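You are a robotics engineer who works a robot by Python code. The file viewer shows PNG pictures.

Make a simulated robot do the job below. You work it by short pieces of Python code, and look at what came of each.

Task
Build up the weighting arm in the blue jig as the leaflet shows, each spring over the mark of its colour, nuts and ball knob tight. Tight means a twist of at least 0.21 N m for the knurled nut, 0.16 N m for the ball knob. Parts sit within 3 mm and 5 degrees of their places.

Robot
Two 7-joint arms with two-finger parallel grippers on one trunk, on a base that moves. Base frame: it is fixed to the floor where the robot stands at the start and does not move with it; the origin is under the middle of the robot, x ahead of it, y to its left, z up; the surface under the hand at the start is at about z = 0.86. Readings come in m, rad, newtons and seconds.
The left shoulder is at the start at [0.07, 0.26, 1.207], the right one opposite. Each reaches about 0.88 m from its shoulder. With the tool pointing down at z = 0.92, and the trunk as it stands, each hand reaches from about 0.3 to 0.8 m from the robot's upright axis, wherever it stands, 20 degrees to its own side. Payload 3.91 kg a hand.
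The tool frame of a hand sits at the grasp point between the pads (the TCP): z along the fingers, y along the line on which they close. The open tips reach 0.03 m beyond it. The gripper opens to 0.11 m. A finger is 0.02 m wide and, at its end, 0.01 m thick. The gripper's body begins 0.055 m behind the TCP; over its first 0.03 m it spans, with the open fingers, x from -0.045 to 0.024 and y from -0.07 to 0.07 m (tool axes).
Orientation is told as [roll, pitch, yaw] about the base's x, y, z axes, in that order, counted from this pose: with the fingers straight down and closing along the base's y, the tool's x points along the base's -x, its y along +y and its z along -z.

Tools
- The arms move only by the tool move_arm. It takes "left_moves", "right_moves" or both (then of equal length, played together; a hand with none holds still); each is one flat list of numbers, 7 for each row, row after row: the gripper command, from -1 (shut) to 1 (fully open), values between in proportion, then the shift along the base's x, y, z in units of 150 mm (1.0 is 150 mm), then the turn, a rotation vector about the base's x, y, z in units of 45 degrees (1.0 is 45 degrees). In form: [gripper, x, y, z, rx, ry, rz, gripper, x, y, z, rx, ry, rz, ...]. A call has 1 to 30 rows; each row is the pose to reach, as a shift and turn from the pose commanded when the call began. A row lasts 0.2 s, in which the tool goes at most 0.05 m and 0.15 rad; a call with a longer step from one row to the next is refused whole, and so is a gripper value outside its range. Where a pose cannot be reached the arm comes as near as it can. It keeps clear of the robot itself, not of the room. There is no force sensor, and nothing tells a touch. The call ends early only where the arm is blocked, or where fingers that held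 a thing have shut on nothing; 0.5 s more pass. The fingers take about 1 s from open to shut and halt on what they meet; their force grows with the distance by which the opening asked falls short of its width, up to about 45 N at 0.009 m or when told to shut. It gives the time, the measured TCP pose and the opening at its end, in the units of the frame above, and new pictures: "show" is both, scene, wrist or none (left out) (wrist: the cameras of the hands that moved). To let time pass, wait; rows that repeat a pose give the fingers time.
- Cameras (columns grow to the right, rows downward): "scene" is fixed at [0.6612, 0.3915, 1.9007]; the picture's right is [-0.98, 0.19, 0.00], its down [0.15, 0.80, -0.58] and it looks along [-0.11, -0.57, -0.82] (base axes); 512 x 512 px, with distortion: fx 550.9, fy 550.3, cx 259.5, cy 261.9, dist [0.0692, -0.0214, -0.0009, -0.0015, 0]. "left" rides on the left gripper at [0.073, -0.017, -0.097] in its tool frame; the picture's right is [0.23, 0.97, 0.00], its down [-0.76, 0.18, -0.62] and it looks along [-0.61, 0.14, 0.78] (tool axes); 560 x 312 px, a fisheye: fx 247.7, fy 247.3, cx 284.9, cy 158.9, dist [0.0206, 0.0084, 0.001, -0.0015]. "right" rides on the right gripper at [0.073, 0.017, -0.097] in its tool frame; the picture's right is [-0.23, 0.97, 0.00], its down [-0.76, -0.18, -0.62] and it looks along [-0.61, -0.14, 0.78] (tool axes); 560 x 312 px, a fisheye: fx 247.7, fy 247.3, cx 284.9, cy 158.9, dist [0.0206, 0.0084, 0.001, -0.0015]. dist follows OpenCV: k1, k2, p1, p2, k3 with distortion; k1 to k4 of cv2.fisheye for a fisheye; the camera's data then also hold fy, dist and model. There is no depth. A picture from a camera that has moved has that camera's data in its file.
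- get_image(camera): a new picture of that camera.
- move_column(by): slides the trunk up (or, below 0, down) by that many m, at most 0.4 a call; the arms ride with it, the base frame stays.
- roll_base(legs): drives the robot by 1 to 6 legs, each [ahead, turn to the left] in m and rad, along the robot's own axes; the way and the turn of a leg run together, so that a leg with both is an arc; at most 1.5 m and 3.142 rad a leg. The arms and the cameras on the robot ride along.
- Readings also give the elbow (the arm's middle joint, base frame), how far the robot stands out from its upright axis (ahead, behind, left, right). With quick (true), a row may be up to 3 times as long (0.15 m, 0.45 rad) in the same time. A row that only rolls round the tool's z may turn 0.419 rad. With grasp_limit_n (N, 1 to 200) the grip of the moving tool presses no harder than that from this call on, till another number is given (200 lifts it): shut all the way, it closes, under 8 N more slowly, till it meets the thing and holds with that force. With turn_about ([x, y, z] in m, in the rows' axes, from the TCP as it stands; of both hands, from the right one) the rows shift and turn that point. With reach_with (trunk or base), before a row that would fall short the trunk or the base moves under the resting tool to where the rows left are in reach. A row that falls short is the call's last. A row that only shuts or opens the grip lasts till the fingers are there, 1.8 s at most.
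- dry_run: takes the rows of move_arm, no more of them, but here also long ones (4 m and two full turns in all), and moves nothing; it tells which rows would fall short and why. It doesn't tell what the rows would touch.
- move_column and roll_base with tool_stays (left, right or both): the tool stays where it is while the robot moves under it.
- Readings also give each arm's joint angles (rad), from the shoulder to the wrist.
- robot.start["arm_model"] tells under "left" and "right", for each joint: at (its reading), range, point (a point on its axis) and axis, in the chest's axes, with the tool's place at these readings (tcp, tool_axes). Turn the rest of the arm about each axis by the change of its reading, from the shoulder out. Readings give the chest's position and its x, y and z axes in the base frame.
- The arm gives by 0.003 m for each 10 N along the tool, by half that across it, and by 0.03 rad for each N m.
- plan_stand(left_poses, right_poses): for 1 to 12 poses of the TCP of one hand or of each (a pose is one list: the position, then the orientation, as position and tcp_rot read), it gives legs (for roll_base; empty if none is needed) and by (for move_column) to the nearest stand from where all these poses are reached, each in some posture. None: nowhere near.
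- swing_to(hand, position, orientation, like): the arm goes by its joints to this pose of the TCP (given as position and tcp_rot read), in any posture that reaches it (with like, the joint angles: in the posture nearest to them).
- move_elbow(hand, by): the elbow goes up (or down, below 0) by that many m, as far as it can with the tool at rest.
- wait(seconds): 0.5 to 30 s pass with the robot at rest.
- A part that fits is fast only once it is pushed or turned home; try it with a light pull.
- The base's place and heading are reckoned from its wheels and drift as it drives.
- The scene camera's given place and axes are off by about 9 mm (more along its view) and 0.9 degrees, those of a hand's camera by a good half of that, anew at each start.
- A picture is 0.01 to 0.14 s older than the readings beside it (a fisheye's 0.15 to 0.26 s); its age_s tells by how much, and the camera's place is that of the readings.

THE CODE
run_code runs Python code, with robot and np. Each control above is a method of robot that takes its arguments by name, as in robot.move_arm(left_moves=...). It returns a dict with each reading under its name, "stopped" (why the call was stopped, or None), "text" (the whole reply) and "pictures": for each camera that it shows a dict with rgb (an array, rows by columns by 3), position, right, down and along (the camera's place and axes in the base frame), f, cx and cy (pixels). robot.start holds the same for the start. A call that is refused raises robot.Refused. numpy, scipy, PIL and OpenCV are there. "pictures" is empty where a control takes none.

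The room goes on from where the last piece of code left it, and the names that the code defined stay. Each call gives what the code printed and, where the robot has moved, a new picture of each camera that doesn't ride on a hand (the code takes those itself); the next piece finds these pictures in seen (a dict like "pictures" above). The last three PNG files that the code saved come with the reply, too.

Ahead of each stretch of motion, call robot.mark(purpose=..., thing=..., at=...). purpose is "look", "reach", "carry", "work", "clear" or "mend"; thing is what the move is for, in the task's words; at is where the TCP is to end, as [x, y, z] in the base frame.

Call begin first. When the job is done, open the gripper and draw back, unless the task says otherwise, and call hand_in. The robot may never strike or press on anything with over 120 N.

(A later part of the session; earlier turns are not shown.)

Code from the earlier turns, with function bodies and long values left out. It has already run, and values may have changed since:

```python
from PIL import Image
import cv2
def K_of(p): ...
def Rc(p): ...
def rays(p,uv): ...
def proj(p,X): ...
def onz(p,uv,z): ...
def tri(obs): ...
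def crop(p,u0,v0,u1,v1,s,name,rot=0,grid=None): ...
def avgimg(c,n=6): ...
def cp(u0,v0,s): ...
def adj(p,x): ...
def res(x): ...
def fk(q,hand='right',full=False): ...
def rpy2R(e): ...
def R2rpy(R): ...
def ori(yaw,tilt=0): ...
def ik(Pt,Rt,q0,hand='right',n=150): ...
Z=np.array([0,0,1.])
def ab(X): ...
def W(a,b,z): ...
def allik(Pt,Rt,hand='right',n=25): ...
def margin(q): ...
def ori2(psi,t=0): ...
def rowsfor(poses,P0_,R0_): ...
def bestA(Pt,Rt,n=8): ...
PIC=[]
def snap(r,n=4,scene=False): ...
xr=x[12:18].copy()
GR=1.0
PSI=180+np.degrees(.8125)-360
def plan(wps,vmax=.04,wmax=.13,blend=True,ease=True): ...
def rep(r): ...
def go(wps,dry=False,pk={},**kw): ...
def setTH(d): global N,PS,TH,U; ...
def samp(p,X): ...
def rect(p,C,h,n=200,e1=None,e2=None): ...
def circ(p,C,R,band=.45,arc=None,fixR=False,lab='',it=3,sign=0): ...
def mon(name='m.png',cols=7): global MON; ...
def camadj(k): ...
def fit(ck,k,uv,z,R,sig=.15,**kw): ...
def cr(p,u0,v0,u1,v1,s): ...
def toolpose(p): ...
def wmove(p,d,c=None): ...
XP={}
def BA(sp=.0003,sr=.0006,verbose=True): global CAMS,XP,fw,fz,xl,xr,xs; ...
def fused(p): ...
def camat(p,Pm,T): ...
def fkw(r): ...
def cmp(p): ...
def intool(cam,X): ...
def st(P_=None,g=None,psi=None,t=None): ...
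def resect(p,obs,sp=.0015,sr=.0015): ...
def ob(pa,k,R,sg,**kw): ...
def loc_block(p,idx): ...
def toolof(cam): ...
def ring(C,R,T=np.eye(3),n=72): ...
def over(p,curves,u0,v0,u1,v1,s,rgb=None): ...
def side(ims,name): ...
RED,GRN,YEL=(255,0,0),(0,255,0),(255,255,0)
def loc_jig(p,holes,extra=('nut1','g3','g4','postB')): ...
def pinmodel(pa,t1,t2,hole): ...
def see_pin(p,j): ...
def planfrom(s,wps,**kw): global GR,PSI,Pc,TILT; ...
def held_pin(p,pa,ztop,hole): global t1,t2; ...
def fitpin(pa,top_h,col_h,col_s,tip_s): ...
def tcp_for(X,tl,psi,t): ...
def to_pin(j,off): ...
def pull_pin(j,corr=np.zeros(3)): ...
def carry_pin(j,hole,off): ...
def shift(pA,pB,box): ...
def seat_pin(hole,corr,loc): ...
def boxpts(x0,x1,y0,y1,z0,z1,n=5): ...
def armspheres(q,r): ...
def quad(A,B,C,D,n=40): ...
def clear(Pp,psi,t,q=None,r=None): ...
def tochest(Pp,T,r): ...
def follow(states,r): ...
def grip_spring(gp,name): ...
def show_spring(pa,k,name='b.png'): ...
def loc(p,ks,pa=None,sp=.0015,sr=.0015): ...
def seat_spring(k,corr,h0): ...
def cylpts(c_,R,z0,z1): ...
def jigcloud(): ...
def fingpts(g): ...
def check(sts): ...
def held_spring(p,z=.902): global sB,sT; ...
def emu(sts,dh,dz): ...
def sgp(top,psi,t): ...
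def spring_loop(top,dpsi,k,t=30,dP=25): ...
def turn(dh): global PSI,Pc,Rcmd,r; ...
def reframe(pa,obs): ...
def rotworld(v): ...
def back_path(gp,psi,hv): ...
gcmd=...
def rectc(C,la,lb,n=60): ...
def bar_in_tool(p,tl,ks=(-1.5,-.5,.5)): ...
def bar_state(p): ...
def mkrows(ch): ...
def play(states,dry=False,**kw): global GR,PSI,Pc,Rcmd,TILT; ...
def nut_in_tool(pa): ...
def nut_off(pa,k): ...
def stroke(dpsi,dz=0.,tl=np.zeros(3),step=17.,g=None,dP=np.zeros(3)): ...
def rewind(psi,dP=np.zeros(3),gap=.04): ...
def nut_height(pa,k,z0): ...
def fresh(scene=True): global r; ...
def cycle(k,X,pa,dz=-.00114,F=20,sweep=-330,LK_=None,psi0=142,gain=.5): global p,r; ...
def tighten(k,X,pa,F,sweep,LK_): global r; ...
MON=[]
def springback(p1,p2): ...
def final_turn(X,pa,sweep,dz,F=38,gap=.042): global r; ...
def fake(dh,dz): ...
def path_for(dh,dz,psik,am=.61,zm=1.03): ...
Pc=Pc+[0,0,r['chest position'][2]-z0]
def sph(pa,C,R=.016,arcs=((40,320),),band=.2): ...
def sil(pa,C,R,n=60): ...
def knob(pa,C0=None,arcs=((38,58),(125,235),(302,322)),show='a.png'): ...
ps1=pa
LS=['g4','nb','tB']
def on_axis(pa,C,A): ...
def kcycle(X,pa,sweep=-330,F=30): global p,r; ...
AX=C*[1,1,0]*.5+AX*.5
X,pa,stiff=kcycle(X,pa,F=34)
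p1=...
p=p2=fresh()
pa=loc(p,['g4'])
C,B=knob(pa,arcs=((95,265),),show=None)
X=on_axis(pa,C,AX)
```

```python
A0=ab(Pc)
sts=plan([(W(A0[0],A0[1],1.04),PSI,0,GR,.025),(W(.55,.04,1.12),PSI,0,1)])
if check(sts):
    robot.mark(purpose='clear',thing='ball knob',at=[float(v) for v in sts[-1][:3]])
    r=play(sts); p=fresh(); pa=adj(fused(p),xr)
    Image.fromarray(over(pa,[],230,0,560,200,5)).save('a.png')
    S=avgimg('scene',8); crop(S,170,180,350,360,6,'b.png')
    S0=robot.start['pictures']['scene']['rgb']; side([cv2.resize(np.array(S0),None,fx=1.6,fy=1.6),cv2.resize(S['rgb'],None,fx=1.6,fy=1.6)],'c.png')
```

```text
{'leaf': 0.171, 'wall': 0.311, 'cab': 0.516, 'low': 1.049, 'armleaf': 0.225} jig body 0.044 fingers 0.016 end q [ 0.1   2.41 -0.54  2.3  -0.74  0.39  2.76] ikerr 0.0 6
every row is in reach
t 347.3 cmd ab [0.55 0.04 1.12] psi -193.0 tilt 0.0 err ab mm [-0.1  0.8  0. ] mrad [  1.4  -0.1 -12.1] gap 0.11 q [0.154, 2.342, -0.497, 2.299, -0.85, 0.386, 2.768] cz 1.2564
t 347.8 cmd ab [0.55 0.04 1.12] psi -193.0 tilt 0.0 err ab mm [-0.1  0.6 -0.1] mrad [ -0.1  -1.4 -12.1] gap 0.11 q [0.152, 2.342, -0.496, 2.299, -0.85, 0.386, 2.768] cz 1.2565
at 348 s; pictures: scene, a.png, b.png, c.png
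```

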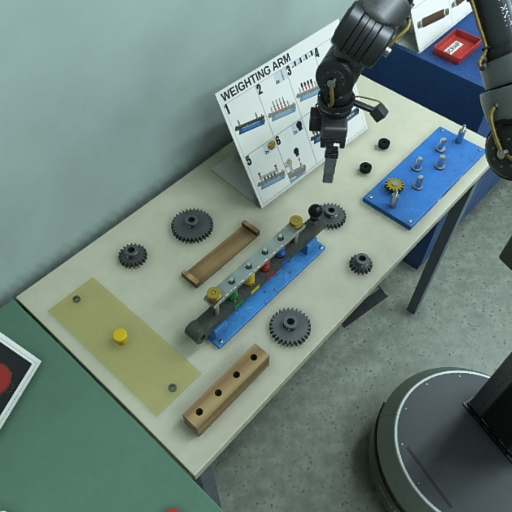

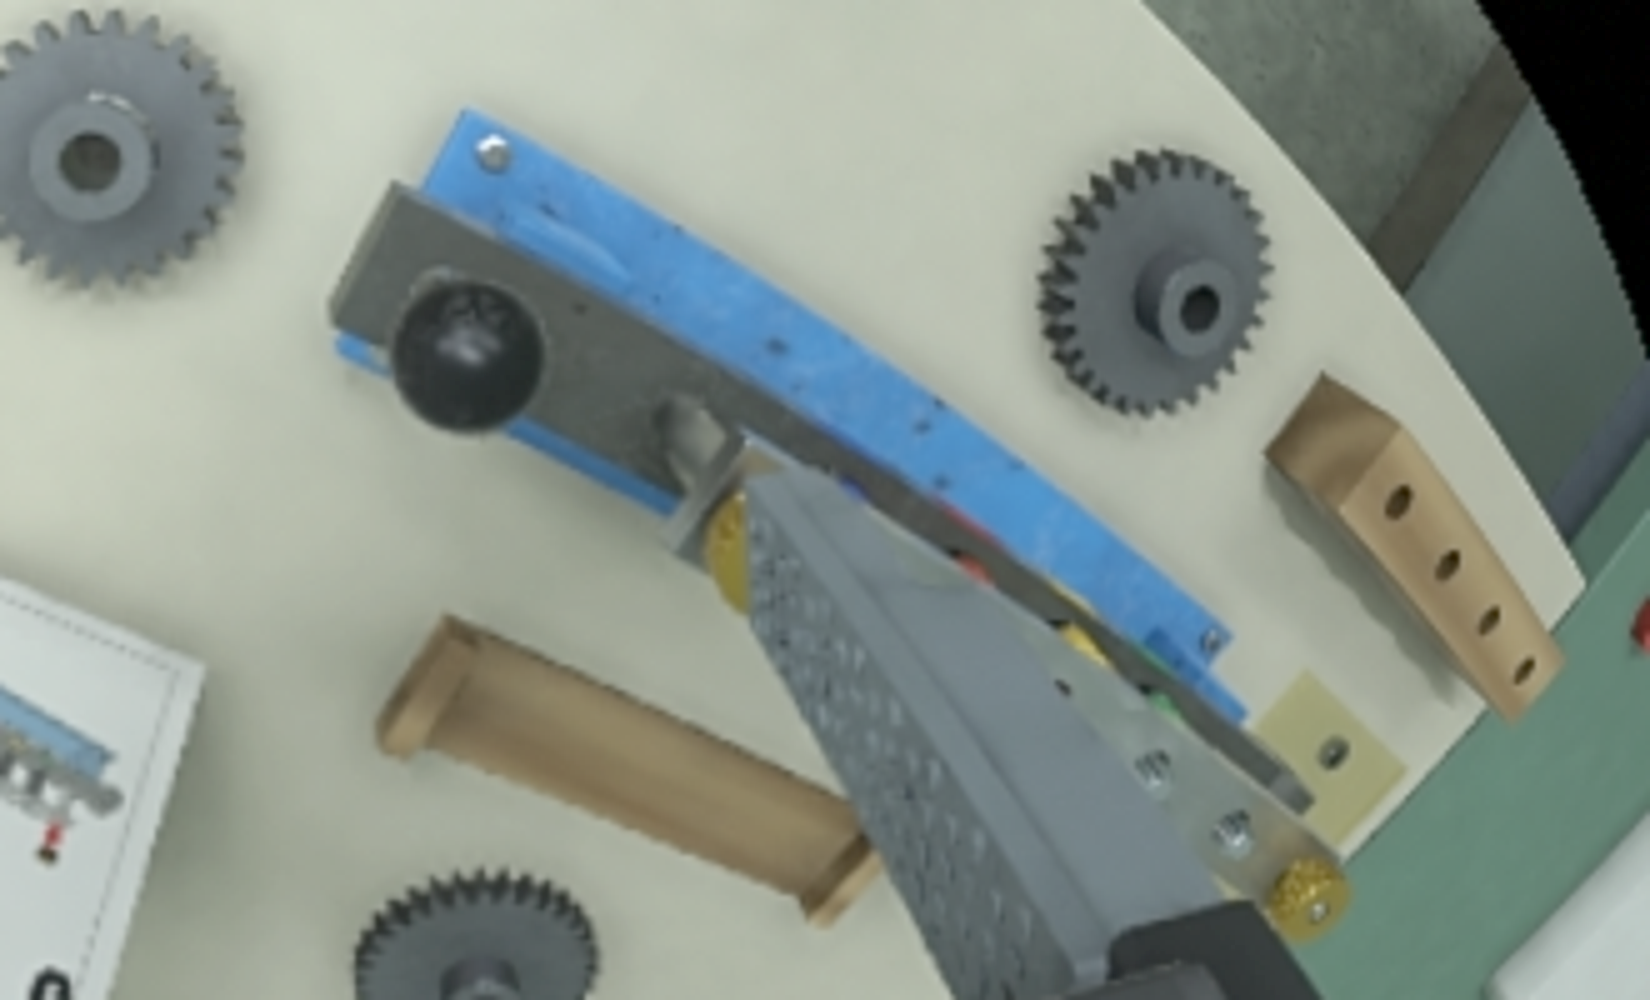

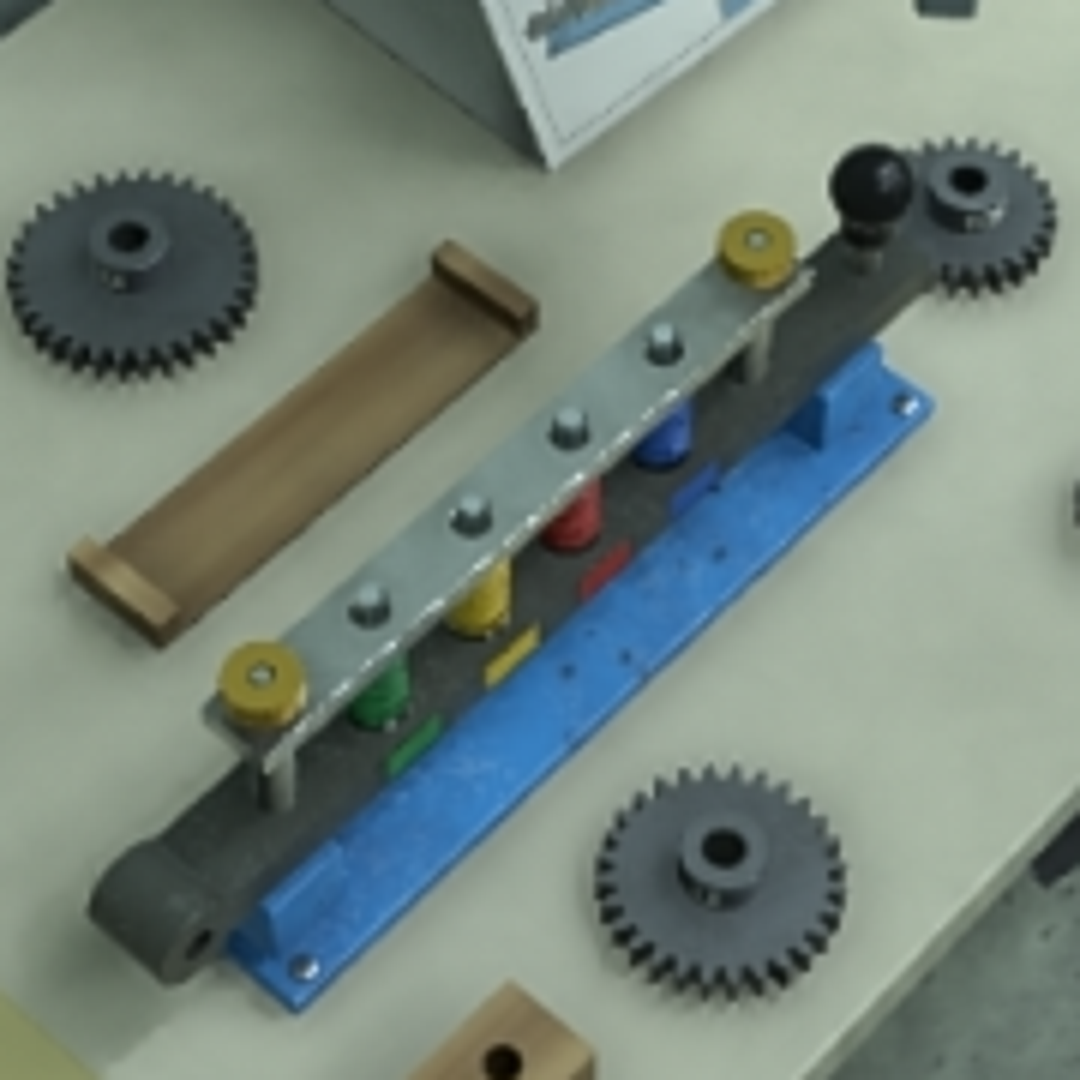

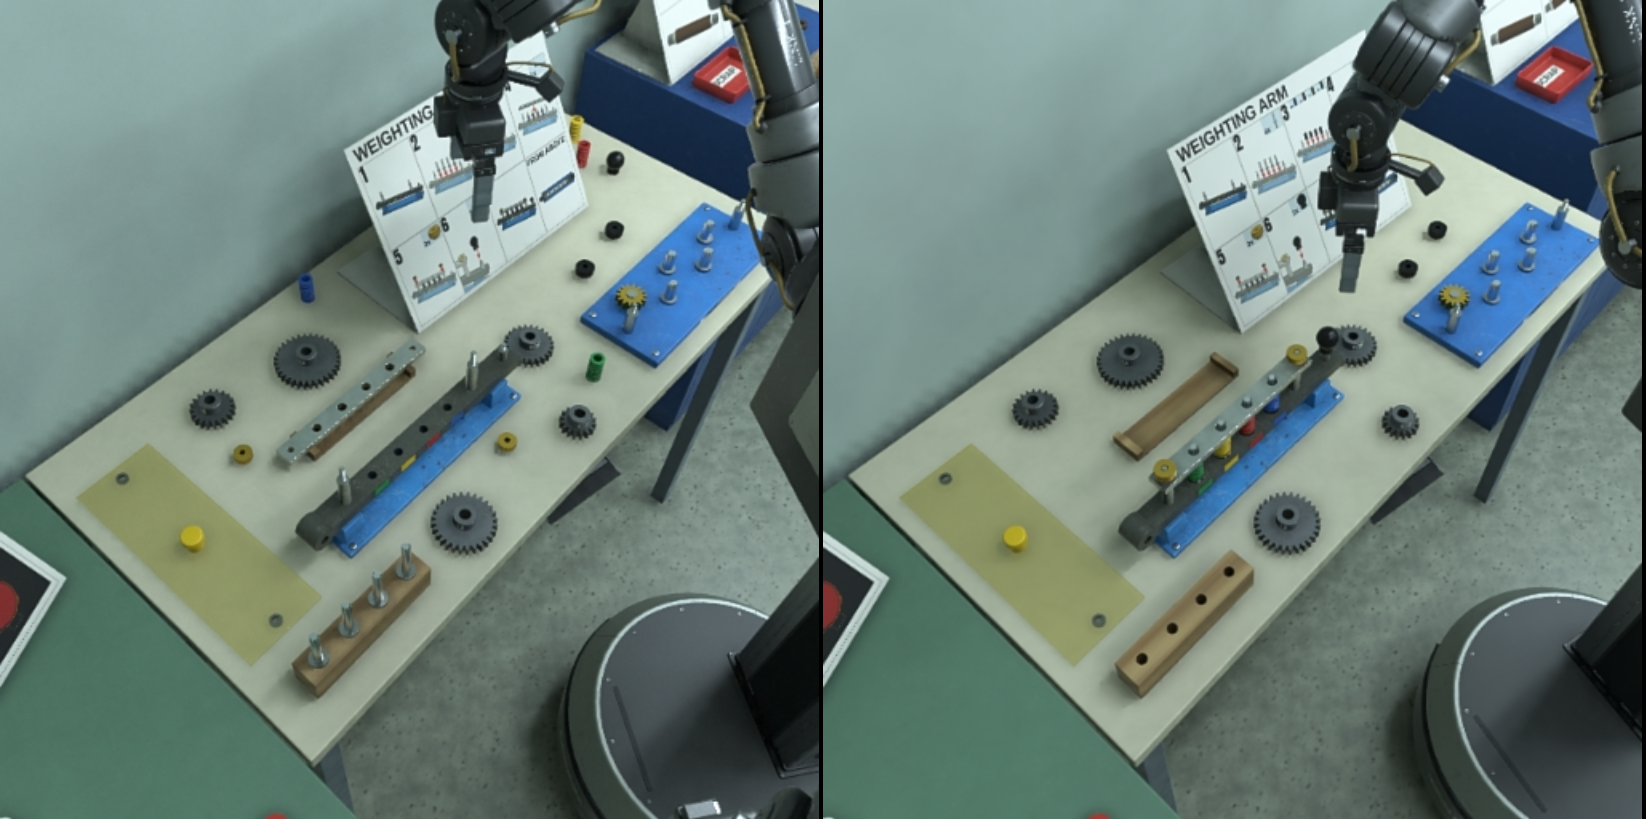

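```python
idx=[i for i,q_ in enumerate(PIC) if 272<q_['r']['time_s']<278]; print([(i,PIC[i]['r']['time_s']) for i in idx])
ims=[];prof=[]
# stored pictures predate the last frame correction: work relative to the nut itself
for i in (idx[-3],idx[-1]):
    q_=adj(fused(PIC[i]),xr); Pt,Tt=toolof(q_); C0=Pt+Tt@[0,0,.019]; C0[2]=.9992
    Cn,_=circ(q_,C0,.0043,sign=1,band=.45); MON.clear()
    th=np.radians(np.arange(115,230,.25)); E=np.stack([np.cos(th),np.sin(th),0*th],1); zz=np.linspace(.003,-.022,100)
    I=samp(q_,Cn+.0137*E[None]+zz[:,None,None]*Z); ims.append(cv2.resize(np.clip(I*1.4,0,255).astype(np.uint8),None,fx=3,fy=3))
Image.fromarray(np.vstack(ims)).save('a.png')
Pb=XP['postB']*[1,1,0]
side([over(ps1,[],350,60,450,150,7),over(ps1,[(ring(Pb+[0,0,.999],.014),RED),(ring(Pb+[0,0,.983],.014),GRN)],350,60,450,150,7)],'b.png')
```

```text
[(87, 272.5), (88, 273.6), (89, 276.3), (90, 277.4)]
at 348 s; pictures: a.png, b.png
```

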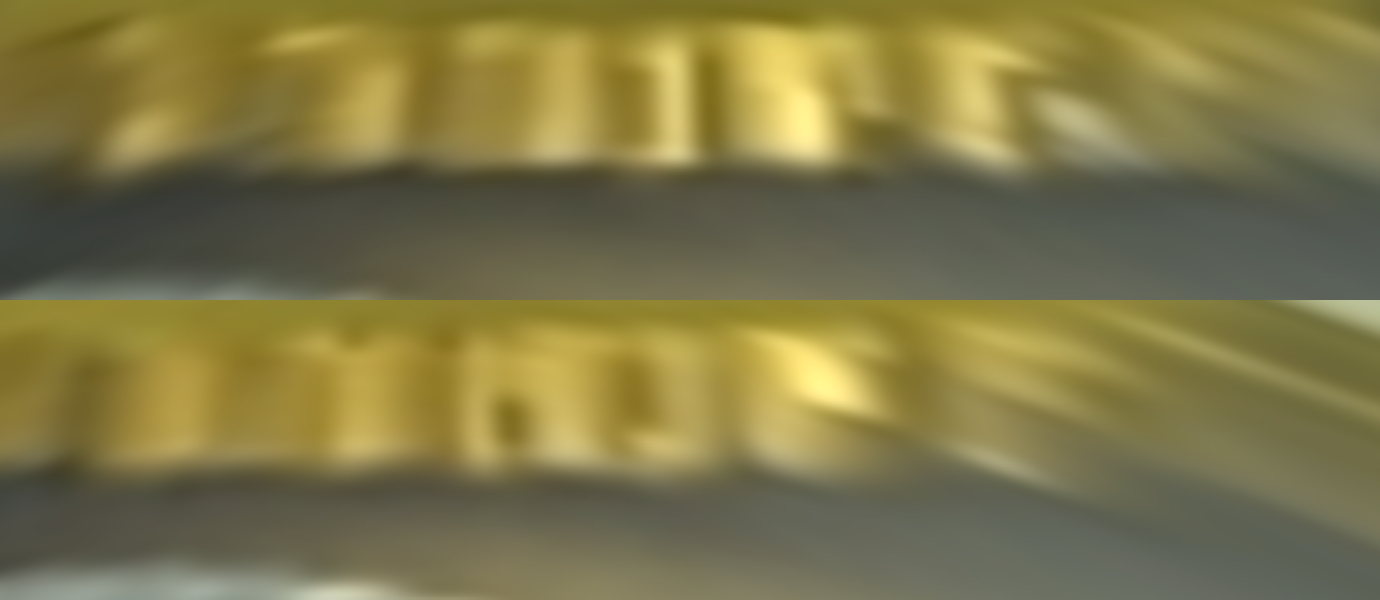

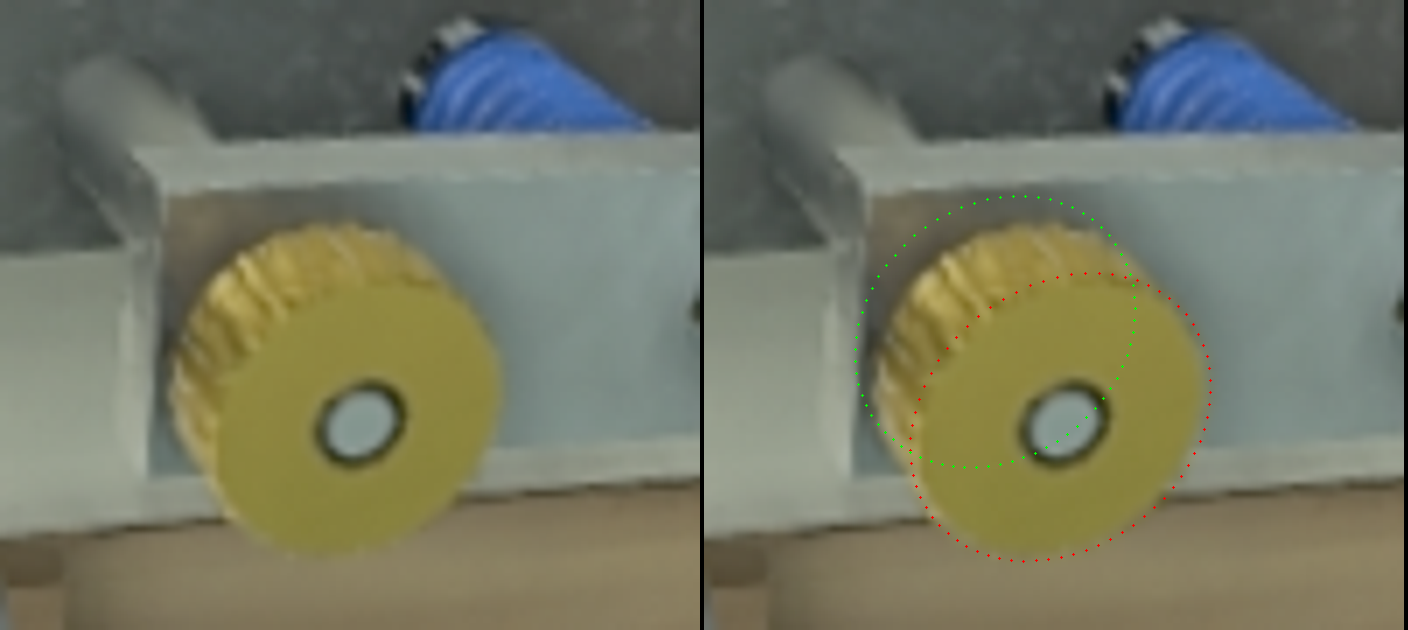

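Request:
hand_in()

```text
Handed in.
```

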